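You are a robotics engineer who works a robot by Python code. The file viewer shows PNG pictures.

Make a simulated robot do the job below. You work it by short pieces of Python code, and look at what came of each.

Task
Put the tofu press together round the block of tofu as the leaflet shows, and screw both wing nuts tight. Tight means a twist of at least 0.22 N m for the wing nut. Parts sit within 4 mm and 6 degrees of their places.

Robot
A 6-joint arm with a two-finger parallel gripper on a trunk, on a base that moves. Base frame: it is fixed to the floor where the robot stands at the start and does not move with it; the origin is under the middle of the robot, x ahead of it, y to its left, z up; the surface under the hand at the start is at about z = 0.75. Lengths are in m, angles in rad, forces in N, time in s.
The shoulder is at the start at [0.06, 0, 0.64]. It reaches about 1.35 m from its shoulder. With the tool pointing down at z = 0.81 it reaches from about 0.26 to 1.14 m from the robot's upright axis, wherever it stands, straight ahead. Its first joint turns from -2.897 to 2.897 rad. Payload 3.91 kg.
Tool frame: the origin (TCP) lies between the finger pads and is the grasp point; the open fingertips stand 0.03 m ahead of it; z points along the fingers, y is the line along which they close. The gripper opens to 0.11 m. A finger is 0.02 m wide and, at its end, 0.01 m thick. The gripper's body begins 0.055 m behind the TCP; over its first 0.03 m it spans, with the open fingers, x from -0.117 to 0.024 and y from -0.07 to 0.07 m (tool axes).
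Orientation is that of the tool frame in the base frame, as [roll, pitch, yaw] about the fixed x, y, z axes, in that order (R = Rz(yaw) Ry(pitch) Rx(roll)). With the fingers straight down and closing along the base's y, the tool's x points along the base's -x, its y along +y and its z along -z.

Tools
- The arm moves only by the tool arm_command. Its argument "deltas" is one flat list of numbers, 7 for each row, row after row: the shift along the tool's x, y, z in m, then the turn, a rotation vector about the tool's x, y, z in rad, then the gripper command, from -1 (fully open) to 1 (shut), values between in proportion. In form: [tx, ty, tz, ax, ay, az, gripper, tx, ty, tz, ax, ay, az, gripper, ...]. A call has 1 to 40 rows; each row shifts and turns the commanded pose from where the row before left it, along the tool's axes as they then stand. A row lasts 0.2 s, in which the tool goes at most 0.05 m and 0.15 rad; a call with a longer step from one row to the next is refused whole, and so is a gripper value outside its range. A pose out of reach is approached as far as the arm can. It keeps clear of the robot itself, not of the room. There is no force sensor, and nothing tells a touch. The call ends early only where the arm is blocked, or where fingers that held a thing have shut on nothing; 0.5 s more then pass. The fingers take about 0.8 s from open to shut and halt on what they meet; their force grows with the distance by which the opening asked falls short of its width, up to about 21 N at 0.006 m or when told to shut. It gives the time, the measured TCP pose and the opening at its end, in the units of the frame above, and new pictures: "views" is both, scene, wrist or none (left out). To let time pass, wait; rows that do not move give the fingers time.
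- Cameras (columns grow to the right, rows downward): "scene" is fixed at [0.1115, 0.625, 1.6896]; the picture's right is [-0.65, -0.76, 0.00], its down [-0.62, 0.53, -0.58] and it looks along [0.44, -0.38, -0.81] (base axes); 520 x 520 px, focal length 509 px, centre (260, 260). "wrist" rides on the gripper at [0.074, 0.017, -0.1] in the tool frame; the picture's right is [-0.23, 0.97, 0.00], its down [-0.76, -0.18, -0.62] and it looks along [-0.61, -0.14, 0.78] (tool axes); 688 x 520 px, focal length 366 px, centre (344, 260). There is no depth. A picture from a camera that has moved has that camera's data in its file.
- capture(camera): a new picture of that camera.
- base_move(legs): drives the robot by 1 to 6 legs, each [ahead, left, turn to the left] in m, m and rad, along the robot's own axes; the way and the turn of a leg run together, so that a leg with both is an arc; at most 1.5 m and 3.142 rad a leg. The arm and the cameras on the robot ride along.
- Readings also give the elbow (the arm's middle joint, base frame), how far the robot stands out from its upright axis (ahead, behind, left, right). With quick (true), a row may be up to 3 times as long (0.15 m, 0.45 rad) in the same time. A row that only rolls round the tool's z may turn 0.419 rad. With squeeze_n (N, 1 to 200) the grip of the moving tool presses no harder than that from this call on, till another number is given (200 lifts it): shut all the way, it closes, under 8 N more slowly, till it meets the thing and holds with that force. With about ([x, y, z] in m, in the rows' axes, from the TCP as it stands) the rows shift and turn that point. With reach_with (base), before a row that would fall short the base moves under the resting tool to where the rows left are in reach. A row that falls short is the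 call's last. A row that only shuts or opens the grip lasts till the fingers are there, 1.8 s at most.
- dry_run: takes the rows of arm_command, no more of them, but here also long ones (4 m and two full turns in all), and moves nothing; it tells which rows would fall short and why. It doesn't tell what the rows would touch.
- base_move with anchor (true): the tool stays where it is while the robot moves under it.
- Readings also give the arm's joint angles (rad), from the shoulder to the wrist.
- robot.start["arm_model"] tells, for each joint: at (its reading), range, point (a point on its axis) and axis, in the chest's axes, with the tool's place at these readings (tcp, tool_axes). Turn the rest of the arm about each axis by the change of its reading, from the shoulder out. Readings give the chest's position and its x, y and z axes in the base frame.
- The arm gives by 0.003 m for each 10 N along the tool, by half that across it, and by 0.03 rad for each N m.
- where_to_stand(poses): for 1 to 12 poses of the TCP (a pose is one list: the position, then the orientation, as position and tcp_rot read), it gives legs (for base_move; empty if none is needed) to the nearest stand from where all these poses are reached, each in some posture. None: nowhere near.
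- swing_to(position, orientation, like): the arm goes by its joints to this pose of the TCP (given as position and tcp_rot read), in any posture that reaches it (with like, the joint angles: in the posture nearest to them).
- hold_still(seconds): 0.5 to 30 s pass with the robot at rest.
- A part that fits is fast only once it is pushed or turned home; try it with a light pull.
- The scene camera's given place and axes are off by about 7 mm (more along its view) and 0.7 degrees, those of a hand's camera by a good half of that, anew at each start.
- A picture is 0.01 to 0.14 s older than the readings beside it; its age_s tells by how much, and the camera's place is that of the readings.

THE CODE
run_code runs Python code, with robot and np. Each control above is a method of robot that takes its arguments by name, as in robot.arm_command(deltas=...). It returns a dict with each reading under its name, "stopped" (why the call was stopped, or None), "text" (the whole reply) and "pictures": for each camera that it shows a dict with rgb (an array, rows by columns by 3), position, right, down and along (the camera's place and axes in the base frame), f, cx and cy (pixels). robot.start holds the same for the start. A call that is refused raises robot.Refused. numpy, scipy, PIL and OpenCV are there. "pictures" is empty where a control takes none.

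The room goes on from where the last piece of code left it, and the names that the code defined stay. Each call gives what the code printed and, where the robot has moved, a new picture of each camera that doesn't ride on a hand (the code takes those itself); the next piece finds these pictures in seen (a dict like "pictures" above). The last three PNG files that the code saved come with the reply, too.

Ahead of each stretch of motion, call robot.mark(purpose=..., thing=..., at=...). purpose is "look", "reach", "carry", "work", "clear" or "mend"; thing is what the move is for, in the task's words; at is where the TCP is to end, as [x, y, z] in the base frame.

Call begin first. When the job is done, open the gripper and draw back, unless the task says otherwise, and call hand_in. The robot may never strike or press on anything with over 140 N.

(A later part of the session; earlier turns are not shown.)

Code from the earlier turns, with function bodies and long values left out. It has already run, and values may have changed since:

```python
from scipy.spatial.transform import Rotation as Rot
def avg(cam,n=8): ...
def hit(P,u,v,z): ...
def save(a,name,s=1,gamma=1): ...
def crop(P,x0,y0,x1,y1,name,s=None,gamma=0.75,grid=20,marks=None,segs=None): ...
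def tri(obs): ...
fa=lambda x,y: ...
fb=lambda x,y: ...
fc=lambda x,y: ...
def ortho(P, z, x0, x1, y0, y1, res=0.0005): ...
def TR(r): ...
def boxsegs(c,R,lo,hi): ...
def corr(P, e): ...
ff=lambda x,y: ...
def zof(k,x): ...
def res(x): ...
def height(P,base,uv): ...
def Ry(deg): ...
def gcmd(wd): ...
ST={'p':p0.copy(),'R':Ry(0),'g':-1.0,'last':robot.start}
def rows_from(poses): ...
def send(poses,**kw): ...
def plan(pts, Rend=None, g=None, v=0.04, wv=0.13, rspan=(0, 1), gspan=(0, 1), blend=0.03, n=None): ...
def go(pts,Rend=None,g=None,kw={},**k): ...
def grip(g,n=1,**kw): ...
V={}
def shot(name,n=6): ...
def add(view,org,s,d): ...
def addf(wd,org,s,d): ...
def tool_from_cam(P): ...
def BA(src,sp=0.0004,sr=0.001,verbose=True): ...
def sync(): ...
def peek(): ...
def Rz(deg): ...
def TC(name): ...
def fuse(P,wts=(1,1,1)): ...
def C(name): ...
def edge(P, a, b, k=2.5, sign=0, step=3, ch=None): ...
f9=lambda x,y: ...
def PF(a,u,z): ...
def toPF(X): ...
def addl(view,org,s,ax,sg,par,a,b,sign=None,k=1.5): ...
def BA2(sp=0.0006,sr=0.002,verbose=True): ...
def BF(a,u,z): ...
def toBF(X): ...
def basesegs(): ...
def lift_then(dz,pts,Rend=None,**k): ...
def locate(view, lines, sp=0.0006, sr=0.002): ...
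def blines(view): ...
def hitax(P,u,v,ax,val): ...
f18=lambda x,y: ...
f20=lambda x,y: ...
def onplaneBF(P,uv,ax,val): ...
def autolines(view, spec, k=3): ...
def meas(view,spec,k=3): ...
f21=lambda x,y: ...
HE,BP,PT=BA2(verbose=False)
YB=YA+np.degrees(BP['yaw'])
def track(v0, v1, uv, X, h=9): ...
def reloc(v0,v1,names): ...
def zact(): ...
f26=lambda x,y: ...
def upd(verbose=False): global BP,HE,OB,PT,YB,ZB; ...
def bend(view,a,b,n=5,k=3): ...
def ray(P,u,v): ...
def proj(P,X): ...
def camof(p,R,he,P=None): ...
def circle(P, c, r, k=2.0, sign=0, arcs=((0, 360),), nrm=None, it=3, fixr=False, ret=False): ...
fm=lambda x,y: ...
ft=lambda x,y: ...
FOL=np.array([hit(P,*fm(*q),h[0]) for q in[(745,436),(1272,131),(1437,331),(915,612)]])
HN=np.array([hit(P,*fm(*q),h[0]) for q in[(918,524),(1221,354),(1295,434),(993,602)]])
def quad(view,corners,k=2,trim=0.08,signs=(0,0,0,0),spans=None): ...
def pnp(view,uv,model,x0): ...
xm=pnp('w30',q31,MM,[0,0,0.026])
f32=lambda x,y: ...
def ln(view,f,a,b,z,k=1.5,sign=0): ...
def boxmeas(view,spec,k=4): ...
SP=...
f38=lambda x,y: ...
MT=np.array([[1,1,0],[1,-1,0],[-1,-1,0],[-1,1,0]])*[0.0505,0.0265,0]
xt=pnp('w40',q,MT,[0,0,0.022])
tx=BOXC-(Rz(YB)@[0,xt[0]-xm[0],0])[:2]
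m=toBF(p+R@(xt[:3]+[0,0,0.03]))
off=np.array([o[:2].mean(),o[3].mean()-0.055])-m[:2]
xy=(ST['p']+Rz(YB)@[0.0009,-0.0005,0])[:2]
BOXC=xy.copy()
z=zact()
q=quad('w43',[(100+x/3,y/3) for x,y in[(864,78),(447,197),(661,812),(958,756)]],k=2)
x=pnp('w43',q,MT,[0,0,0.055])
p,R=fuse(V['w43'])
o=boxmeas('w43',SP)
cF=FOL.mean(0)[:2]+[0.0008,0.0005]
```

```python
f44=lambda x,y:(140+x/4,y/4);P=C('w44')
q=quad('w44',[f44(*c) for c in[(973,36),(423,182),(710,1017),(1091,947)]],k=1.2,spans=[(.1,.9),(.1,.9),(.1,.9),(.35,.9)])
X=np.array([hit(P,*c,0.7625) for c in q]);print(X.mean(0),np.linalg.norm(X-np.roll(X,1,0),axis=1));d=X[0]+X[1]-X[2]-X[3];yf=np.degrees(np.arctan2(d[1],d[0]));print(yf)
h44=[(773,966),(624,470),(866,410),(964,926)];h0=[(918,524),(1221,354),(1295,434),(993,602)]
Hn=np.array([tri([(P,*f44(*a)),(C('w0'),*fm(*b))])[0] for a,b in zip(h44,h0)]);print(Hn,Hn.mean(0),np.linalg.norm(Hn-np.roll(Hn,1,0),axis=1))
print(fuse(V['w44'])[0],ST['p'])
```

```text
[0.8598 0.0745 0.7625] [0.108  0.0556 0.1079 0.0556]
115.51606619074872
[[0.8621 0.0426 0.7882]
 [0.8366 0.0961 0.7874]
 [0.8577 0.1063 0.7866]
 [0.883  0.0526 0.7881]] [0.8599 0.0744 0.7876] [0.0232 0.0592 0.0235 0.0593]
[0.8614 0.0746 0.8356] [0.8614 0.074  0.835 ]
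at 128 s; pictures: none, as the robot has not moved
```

```python
xy=X.mean(0)[:2]-[0.0003,0.0004]
go([np.r_[xy,0.82],np.r_[xy,0.8015]],Ry(yf-180),v=0.015,blend=0.008); peek()
grip(1.0,2); shot('w45',4)
robot.mark(purpose='carry',thing='follower',at=[*BOXC.tolist(),0.858])
tx=BOXC+(Rz(YB)@[-0.0008,0.0003,0])[:2]
r=lift_then([0.002,0.006],[np.r_[xy,0.95],np.r_[tx,0.95],np.r_[tx,0.888]],Ry(22.3-90),blend=[0.09,0.03],v=0.035,rspan=(0.1,0.85)); peek(); shot('w46')
crop(C('w46'),100,0,510,345,'b.png',s=3);crop(C('w45'),100,0,510,345,'a.png',s=3)
o=boxmeas('w46',SP)
```

```text
t 128.8 pos [0.8603 0.0735 0.8014] err mm [ 0.8 -0.6 -0.1] rot err mrad [ 0.6  1.  -3.1] w 0.0448 q7 1.222 stopped None
 peek: cam [0.8613 0.073  0.802 ] cam-cmd mm [ 1.8 -1.   0.5] mrad [ 1.1  1.6 -1.5]
t 129.5 pos [0.8588 0.0731 0.8007] err mm [-0.7 -1.  -0.8] rot err mrad [-0.2  2.8 -3.1] w 0.0232 q7 1.222 stopped None
t 136.0 pos [0.415  0.4325 0.8891] err mm [ 0.6 -1.4  1.1] rot err mrad [-0.2  0.5  3. ] w 0.0232 q7 2.063 stopped None
 peek: cam [0.4162 0.4319 0.8892] cam-cmd mm [ 1.8 -2.   1.2] mrad [ 0.5 -1.1  4.3]
b.png origin 100 0 scale 3
a.png origin 100 0 scale 3
   (0, -0.0415, 0.831, 0.015, 0.048) [-0.0417 -0.0415]
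   (0, 0.0413, 0.831, 0.015, 0.048) [0.041  0.0412]
   (1, 0.0658, 0.8328, -0.053, -0.044) [0.0669 0.0669]
   (1, 0.054, 0.8328, -0.053, -0.044) [0.0552 0.0552]
   (1, -0.056, 0.8328, -0.05, -0.036) [-0.0541 -0.0529]
   (1, -0.068, 0.8328, -0.053, -0.043) [-0.0687 -0.0697]
at 136 s; pictures: scene, b.png, a.png
```

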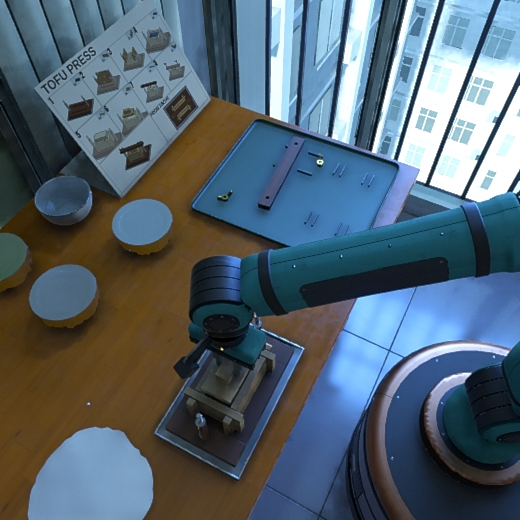

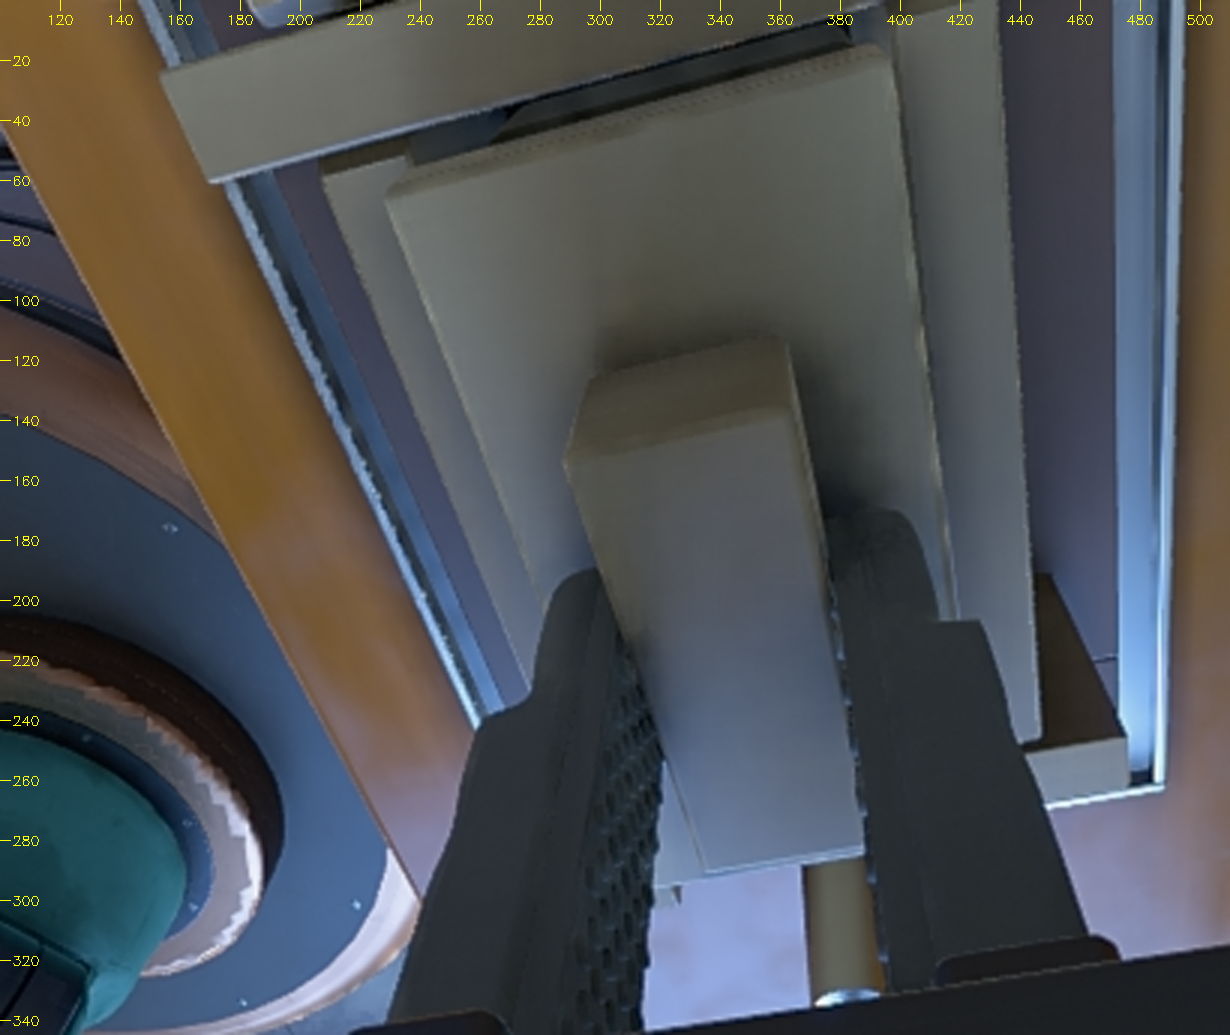

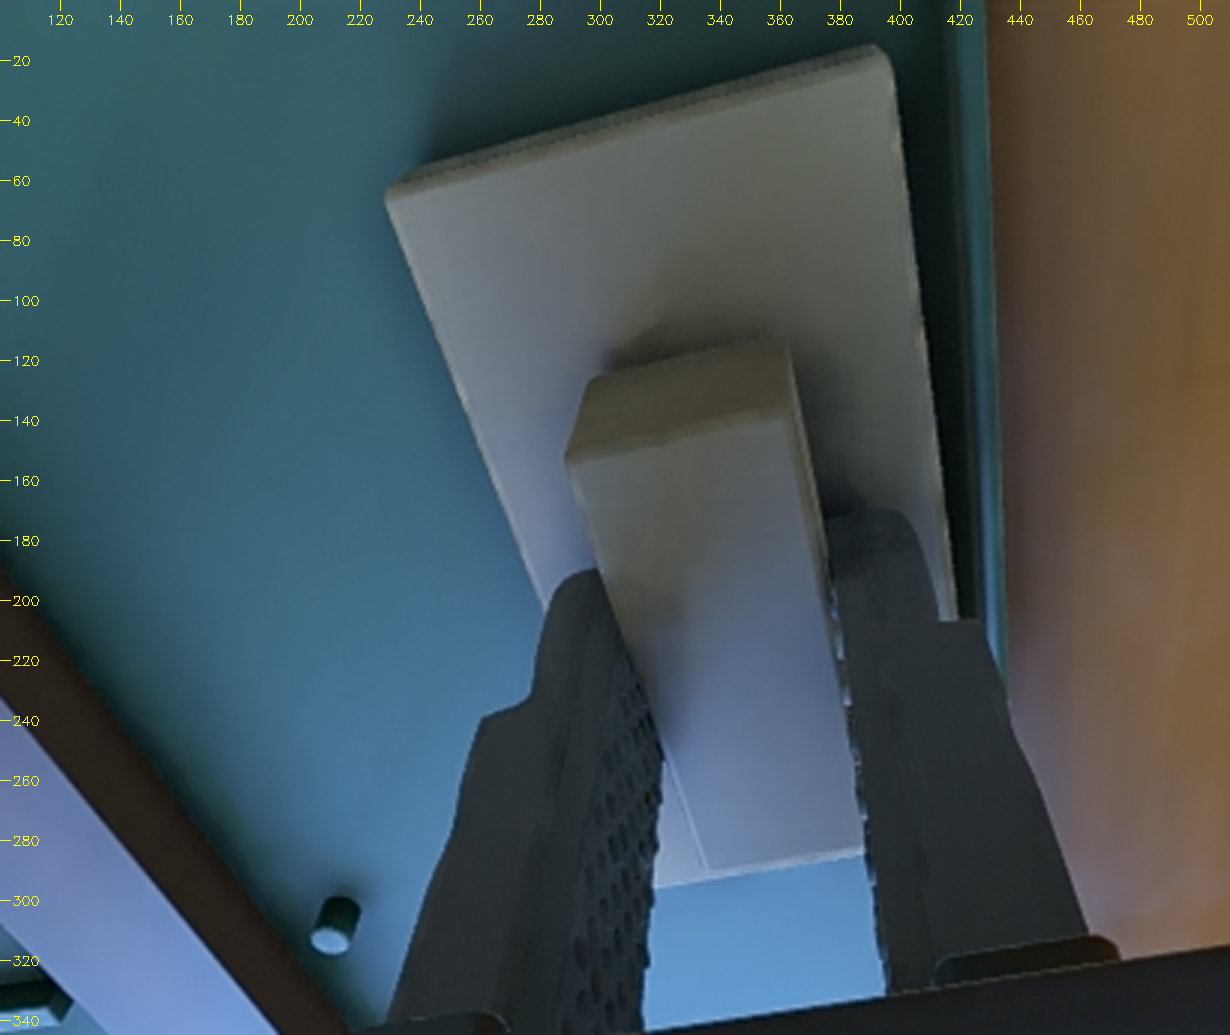

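```python
q=quad('w45',[(100+x/3,y/3) for x,y in[(891,56),(383,195),(660,889),(975,836)]],k=1.5,spans=[(.1,.9),(.08,.55),(.0,.6),(.3,.9)])
MF=np.array([[1,1,0],[1,-1,0],[-1,-1,0],[-1,1,0]])*[0.0538,0.0277,0];xf=pnp('w45',q,MF,[0,0,0.039])
T=TC('w45');print(hit(T,100+412/3,170/3,0.048),hit(T,100+872/3,42/3,0.048))
p,R=fuse(V['w46']);m=toBF(p+R@(xf[:3]+[0,0,0.009]));off=np.array([o[:2].mean(),o[3].mean()-0.0552])-m[:2];print(off)
assert np.abs(off).max()<0.004
xy=(ST['p']+Rz(YB)@[*off,0])[:2]
go([np.r_[xy,0.8845]],Rz(-0.15)@ST['R'],n=2); shot('w47',4)
o=boxmeas('w47',SP[:4]);p,R=fuse(V['w47']);m=toBF(p+R@(xf[:3]+[0,0,0.009]));off=np.array([o[:2].mean(),o[3].mean()-0.0552])-m[:2];print(off)
if np.abs(off).max()<0.001:
    xy=(ST['p']+Rz(YB)@[*off,0])[:2]
    go([np.r_[xy,0.8825],np.r_[xy,0.876]],v=0.004,blend=0.001);z=zact();print(z)
    if z<0.8785: go([np.r_[xy,0.8575]],v=0.006);print(zact())
shot('w48',4);crop(C('w48'),100,0,510,345,'b.png',s=3)
```

```text
pnp [ 0.7208  0.0216 37.6909 -7.7458  1.0446  1.8408] 0.8305810824556374
[ 0.0545 -0.0263  0.048 ] [0.0547 0.0269 0.048 ]
[0.0004 0.0016]
t 136.8 pos [0.4155 0.4351 0.885 ] err mm [ 1.4 -0.5  0.5] rot err mrad [-1.5  1.1 -2.4] w 0.0232 q7 2.073 stopped None
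   (0, -0.0415, 0.831, 0.015, 0.048) [-0.0415 -0.0414]
   (0, 0.0413, 0.831, 0.015, 0.048) [0.0413 0.0413]
   (1, 0.0658, 0.8328, -0.053, -0.044) [0.0668 0.0667]
   (1, 0.054, 0.8328, -0.053, -0.044) [0.0551 0.055 ]
[-0.0006 -0.0006]
t 137.9 pos [0.4139 0.4336 0.8769] err mm [ 0.1 -1.3  0.9] rot err mrad [-1.5  1.1 -2.4] w 0.0232 q7 2.075 stopped None
0.8764521458687504
t 139.2 pos [0.414  0.4352 0.8587] err mm [0.2 0.3 1.2] rot err mrad [-1.5  1.1 -2.4] w 0.0232 q7 2.075 stopped None
0.8590424181299964
b.png origin 100 0 scale 3
at 139 s; pictures: scene, b.png
```

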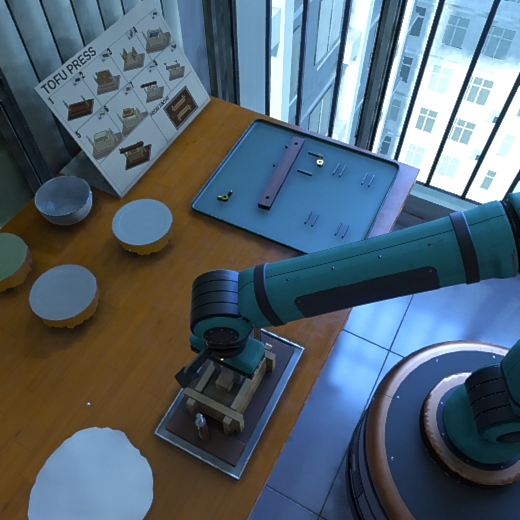

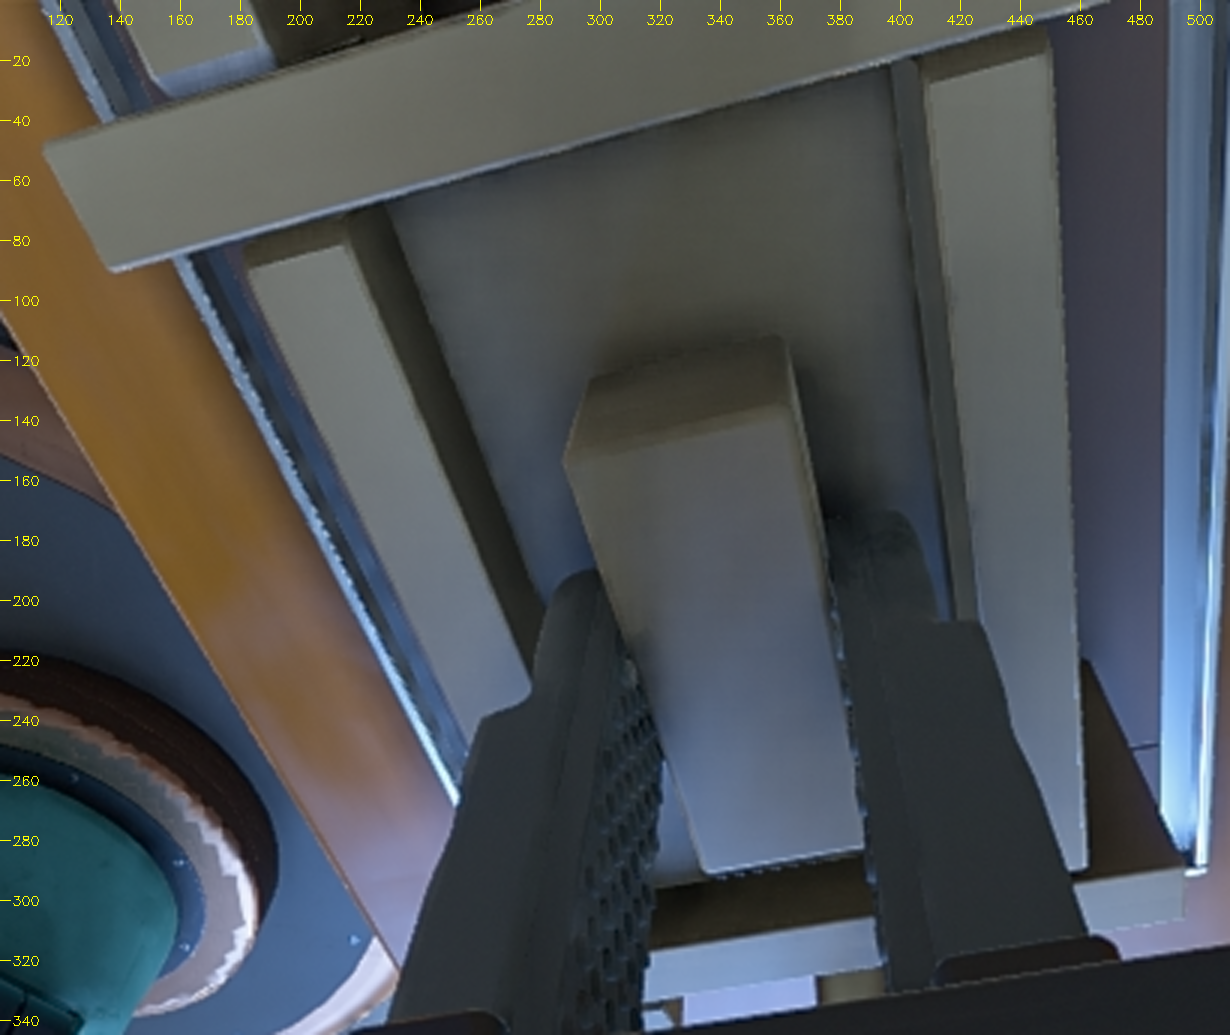

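```python
cB=((PT['barh1']+PT['barh2'])/2)[:2];d=PT['barh1']-PT['barh2'];yb=np.degrees(np.arctan2(d[1],d[0]));print(cB,yb,np.linalg.norm(d))
pin,res_=tri([(C('w14'),612.5,255.5),(C('w0'),*fm(514,216)),(C('w45'),100+330/3,940/3)]);print(pin,res_,(pin-[*cB,0])@Ry(yb-180),(PT['rib2']-[*cB,0])@Ry(yb-180))
robot.mark(purpose='clear',thing='follower',at=[*xy.tolist(),0.93])
grip(gcmd(0.032),1); shot('w49',4); crop(C('w49'),100,0,510,345,'a.png',s=3)
robot.mark(purpose='reach',thing='crossbar',at=[cB[0],cB[1],0.788])
go([np.r_[xy,0.945],np.r_[cB,0.92],np.r_[cB,0.825]],Ry(yb-180),gcmd(0.046),blend=[0.04,0.06],rspan=(0.1,0.92),gspan=(0.3,0.32)); peek(); shot('w50')
crop(C('w50'),140,0,530,345,'b.png',s=4,marks=[PT['barh1'],PT['barh2'],pin])
```

```text
[ 0.77   -0.0105] 117.09257808516708 0.20073297964967582
[ 0.8038 -0.0139  0.7604] [[0.0, 0.3], [0.1, -0.1], [0.1, -0.2]] [-0.0184  0.0286 -0.7604] [-0.0256 -0.0318 -0.7611]
t 139.8 pos [0.4143 0.4362 0.8591] err mm [0.5 1.3 1.6] rot err mrad [-1.9  2.  -2.4] w 0.0325 q7 2.075 stopped None
a.png origin 100 0 scale 3
t 145.5 pos [ 0.7712 -0.0109  0.8247] err mm [ 1.2 -0.4 -0.3] rot err mrad [ 7.4  0.9 -0.7] w 0.0462 q7 1.077 stopped None
 peek: cam [ 0.7716 -0.0117  0.8248] cam-cmd mm [ 1.6 -1.2 -0.2] mrad [ 7.5  0.6 -0.2]
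b.png origin 140 0 scale 4
at 146 s; pictures: scene, a.png, b.png
```

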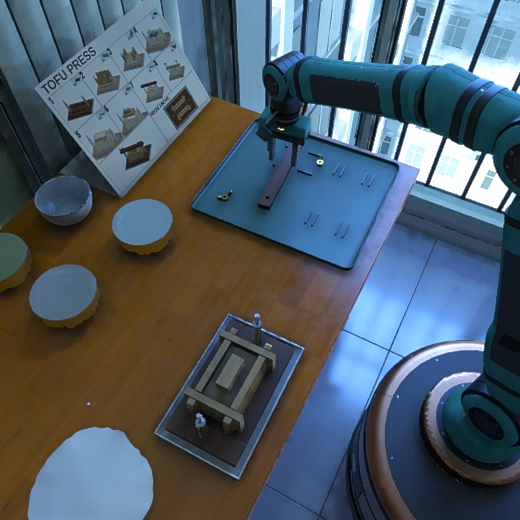

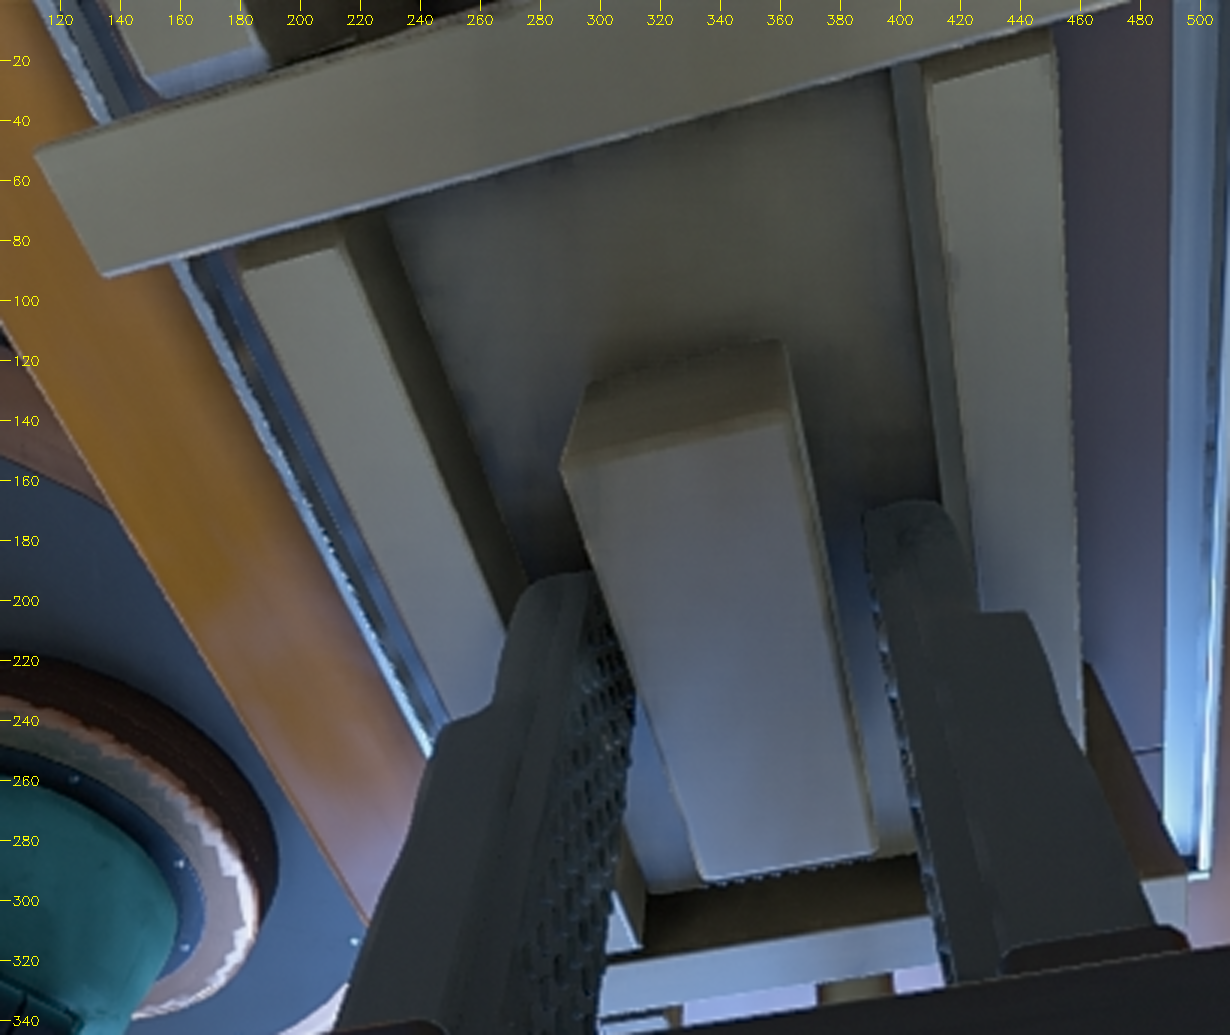

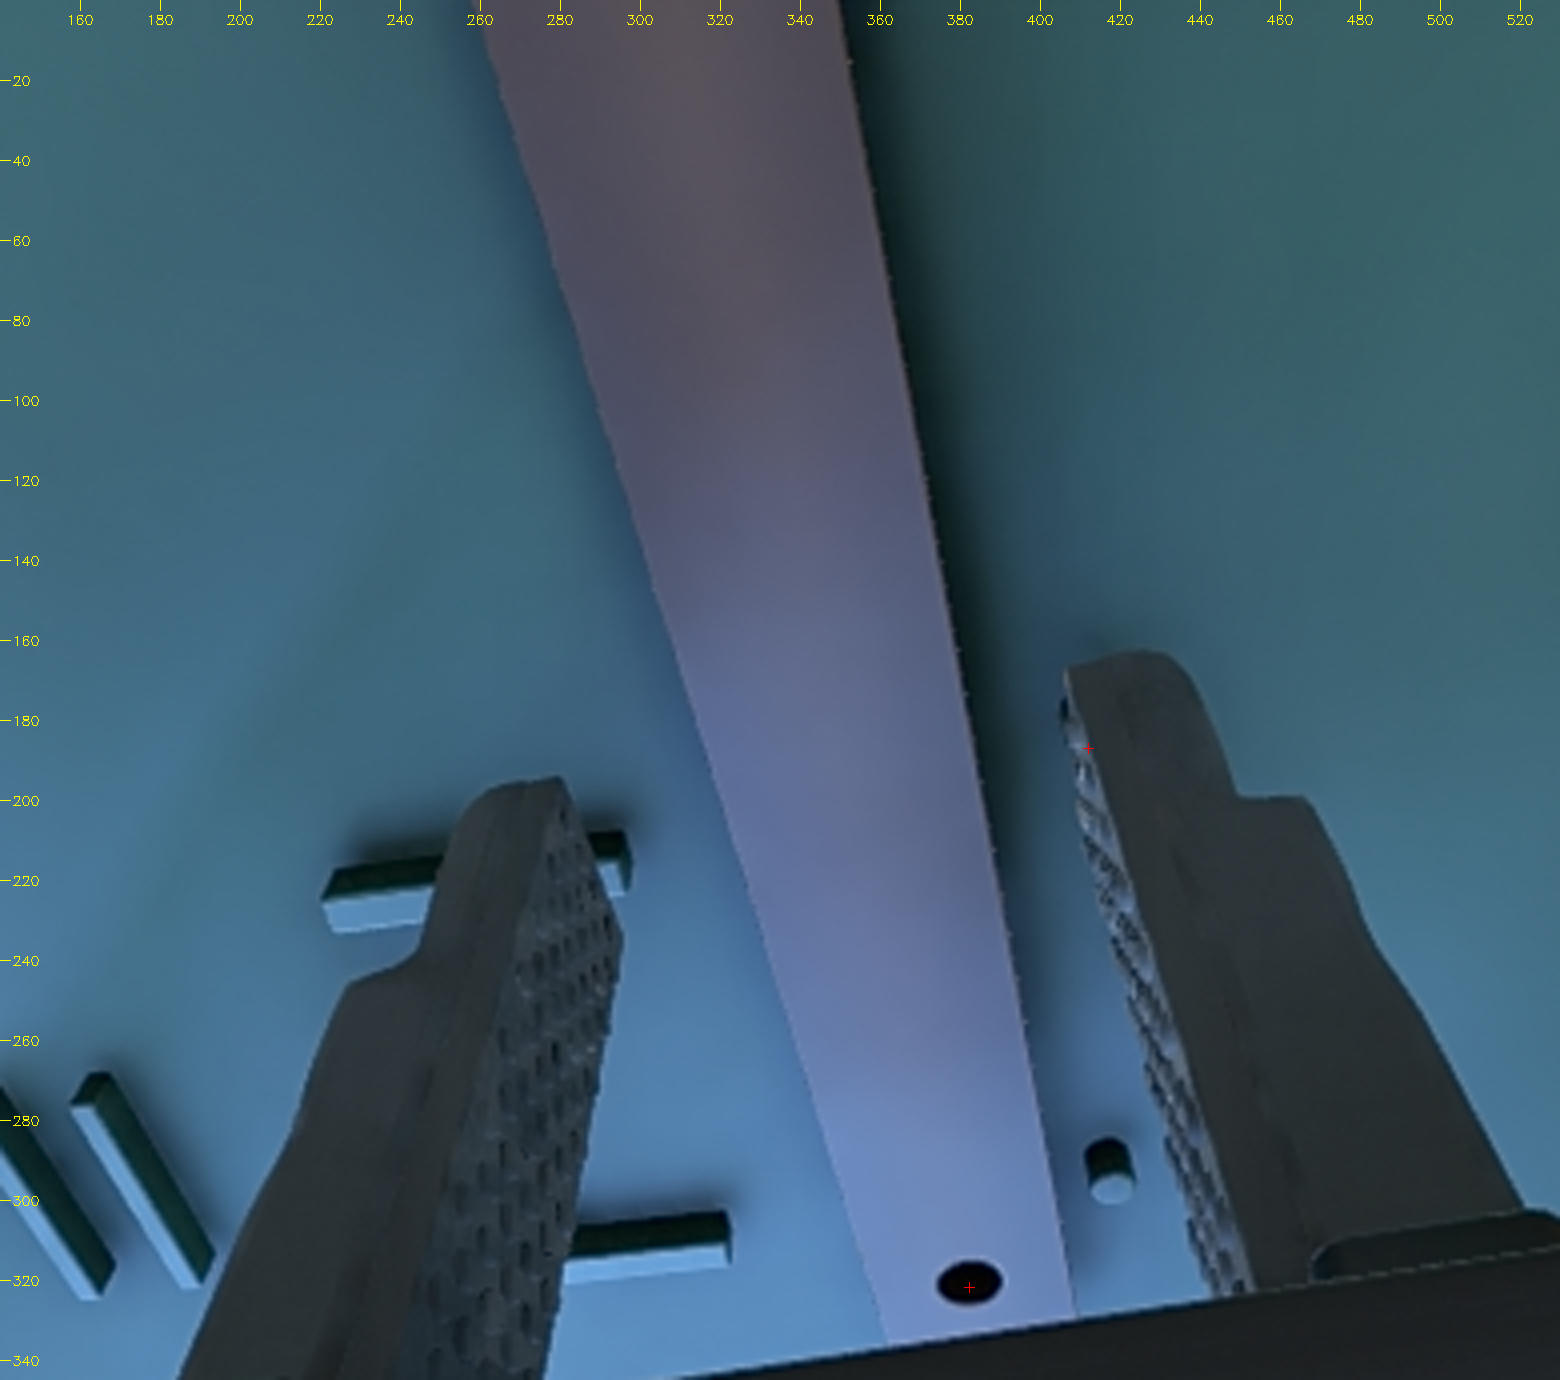

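```python
P=C('w50');p,R=fuse(V['w50'])
c,r,m=circle(P,hit(P,*f44(970,1283),0.768),0.0048,sign=1);print(c,r,m)
e1,_=edge(V['w50'],f44(474,10),f44(885,1330),k=2);e2,_=edge(V['w50'],f44(840,10),f44(1075,1305),k=2)
A=np.array([hit(P,*u,0.7677) for u in e1]);B=np.array([hit(P,*u,0.7677) for u in e2]);dv=(A[0]-A[1])/np.linalg.norm(A[0]-A[1])+(B[0]-B[1])/np.linalg.norm(B[0]-B[1]);dv/=np.linalg.norm(dv)
yb=np.degrees(np.arctan2(dv[1],dv[0]));Rb=Ry(yb-180);print(yb,(A-c)@Rb,(B-c)@Rb)
cBar=c+0.1*dv;print(cBar,p,ST['p'])
RIB={k:hit(P,*f44(*u),0.761) for k,u in dict(r1=(331,934),r2=(628,892),r3=(83,1301),r4=(203,1287)).items()}
xy=(cBar-(p-ST['p'])*0.7)[:2]
go([np.r_[xy,0.808],np.r_[xy,0.788]],Rot.from_rotvec([-0.003,0,0]).as_matrix()@Rb,v=0.013,blend=0.008); peek(); shot('w51',4)
grip(1.0,2); shot('w52',6)
crop(C('w51'),100,0,530,345,'a.png',s=3,marks=list(RIB.values()));crop(C('w52'),140,0,530,345,'b.png',s=4,marks=list(RIB.values()))
```

```text
[ 0.8154 -0.0991  0.768 ] 0.004684620328282842 6.823492523385603e-05
117.00563974675494 [[ 0.166  -0.015   0.0003]
 [-0.008  -0.0149  0.0003]] [[ 0.159   0.015   0.0003]
 [-0.0089  0.0149  0.0003]]
[ 0.77  -0.01   0.768] [ 0.7709 -0.0111  0.8248] [ 0.77   -0.0105  0.825 ]
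t 146.8 pos [ 0.7699 -0.0092  0.7898] err mm [0.5 0.4 1.8] rot err mrad [-3.1  0.9  0.9] w 0.0462 q7 1.091 stopped None
 peek: cam [ 0.7704 -0.0104  0.7882] cam-cmd mm [ 1.  -0.7  0.2] mrad [-2.9  0.4  2.1]
t 147.6 pos [ 0.7709 -0.0091  0.7879] err mm [ 1.5  0.5 -0.1] rot err mrad [-1.3  1.8  0.9] w 0.0296 q7 1.089 stopped None
a.png origin 100 0 scale 3
b.png origin 140 0 scale 4
at 148 s; pictures: scene, a.png, b.png
```

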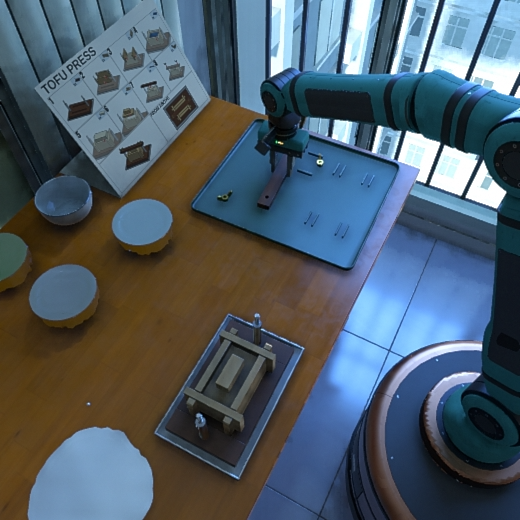

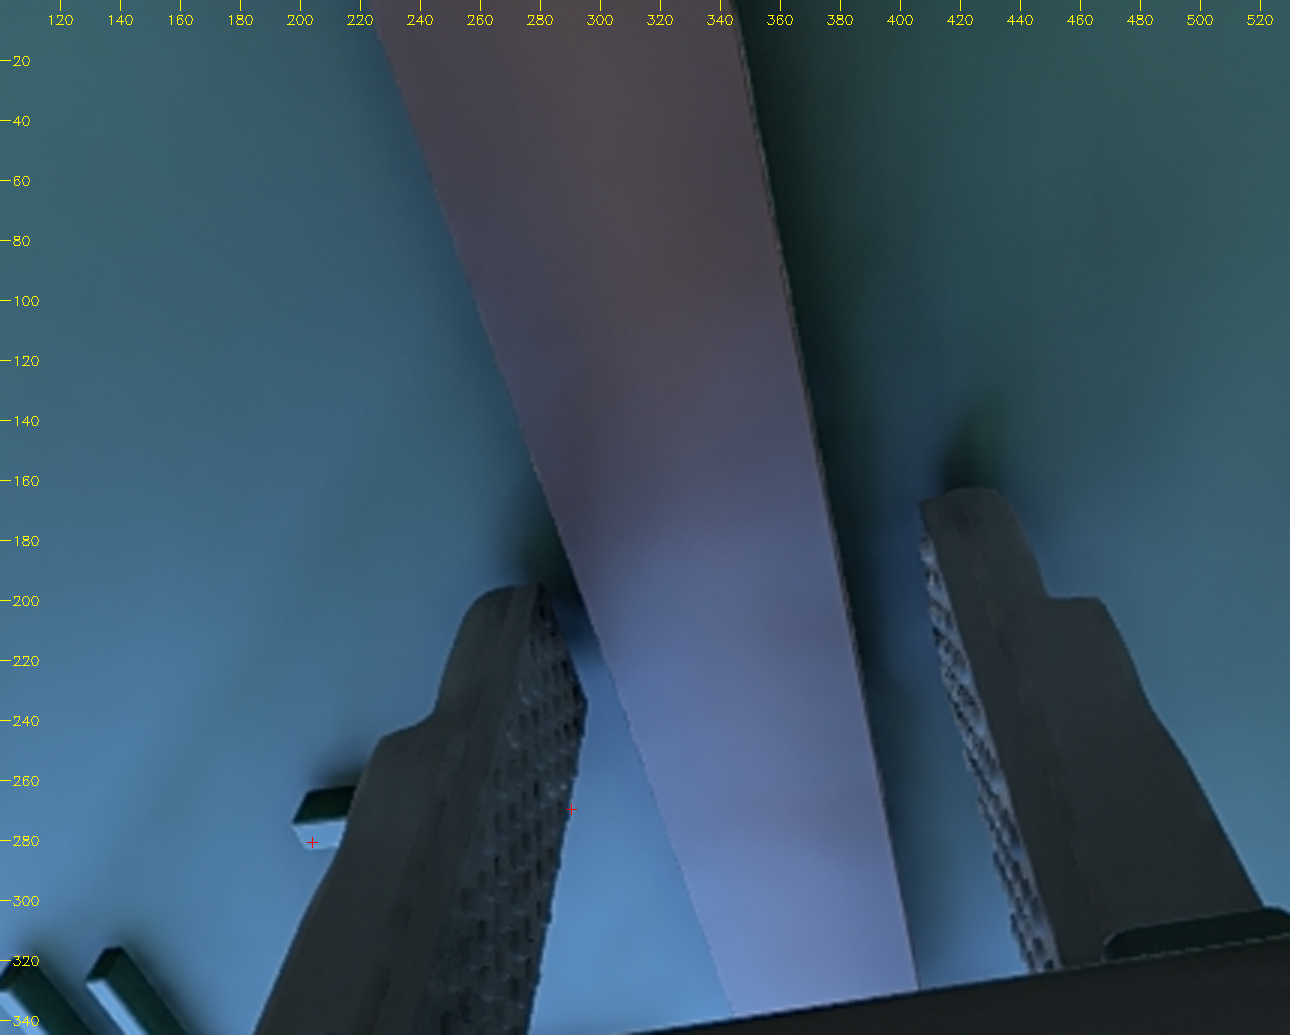

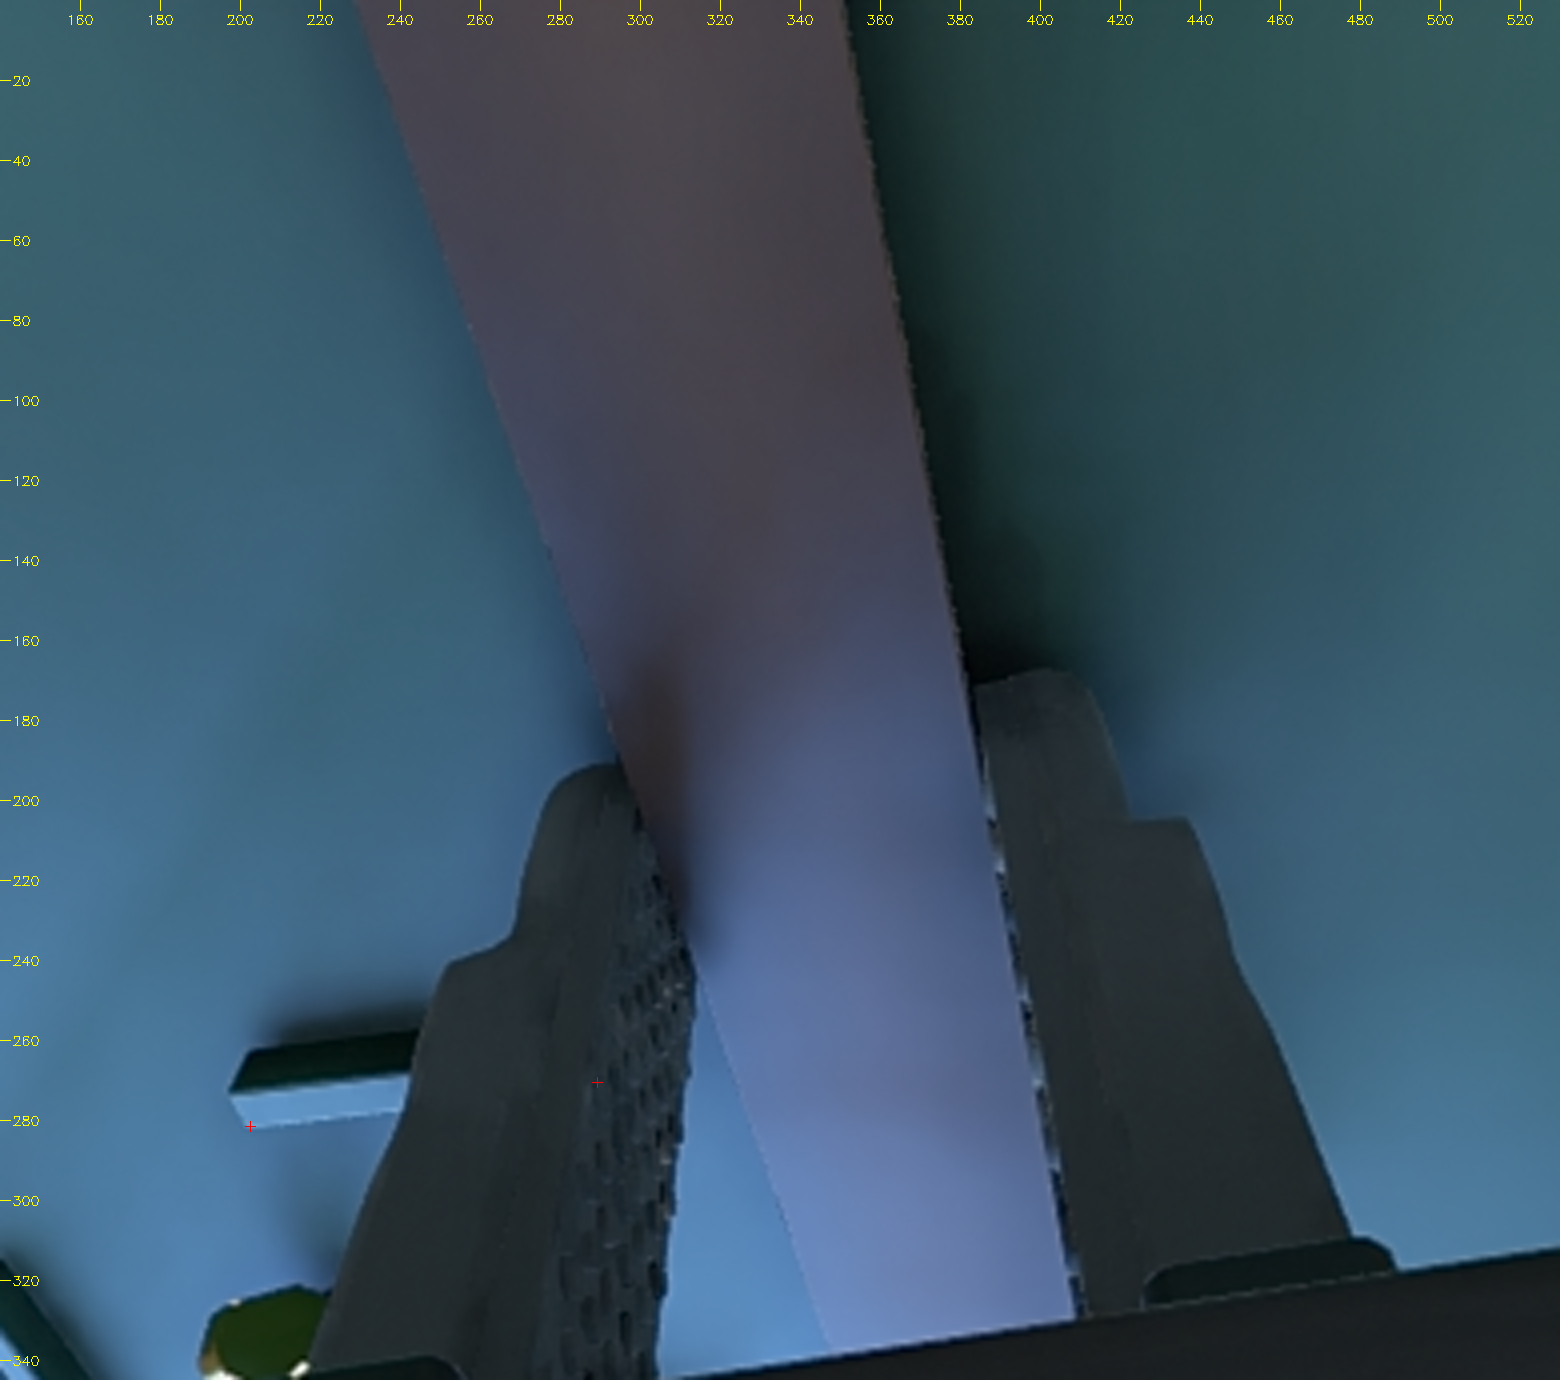

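```python
p,R=fuse(V['w52']);print('rib shift',(hit(C('w52'),*f44(247,1130),0.761)-RIB['r1'])@R);xbar=(cBar-p)@R;print('bar centre in tool',xbar,(np.r_[cB,0.768]-p)@R)
def baredges(view):
    T=TC(view);e1,_=edge(V[view],f44(357,10),f44(615,745),k=2);e3,_=edge(V[view],f44(704,995),f44(830,1340),k=2);e2,_=edge(V[view],f44(847,10),f44(968,690),k=2)
    for e in(e1,e3,e2): print(np.array([hit(T,*u,0.0203)[:2] for u in e]).ravel())
baredges('w52')
robot.mark(purpose='carry',thing='crossbar',at=BF(0,0,0.882).tolist())
tx=BF(-0.0006,-xbar[0]-0.0003,0)[:2]
r=lift_then([0.002,0.006],[np.r_[xy,0.955],np.r_[tx,0.955],np.r_[tx,0.921]],Ry(22.25-90),blend=[0.1,0.025],v=0.035,rspan=(0.1,0.85)); peek(); shot('w53')
baredges('w53')
crop(C('w53'),130,0,520,345,'b.png',s=4);crop(C('w53'),130,0,520,345,'a.png',s=3,segs=basesegs())
S4=avg('scene',10);crop(S4,160,290,300,460,'c.png',s=8)
```

```text
rib shift [-0.0004 -0.0006  0.    ]
bar centre in tool [ 0.0001 -0.0004  0.02  ] [-0.0004 -0.0007  0.02  ]
[ 0.0694 -0.0153  0.0161 -0.0154]
[-0.0115 -0.0151 -0.0648 -0.0153]
[0.0623 0.0151 0.0143 0.015 ]
t 154.8 pos [0.4163 0.4352 0.9232] err mm [1.8 0.5 2.2] rot err mrad [4.5 2.3 3.9] w 0.0296 q7 2.066 stopped None
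 peek: cam [0.417  0.4332 0.9232] cam-cmd mm [ 2.5 -1.5  2.2] mrad [ 1.8 -0.5  2.9]
[ 0.0694 -0.0152  0.0162 -0.0152]
[-0.0115 -0.0152 -0.0648 -0.0152]
[0.0623 0.015  0.0143 0.015 ]
b.png origin 130 0 scale 4
a.png origin 130 0 scale 3
c.png origin 160 290 scale 8
at 155 s; pictures: scene, b.png, a.png, c.png
```

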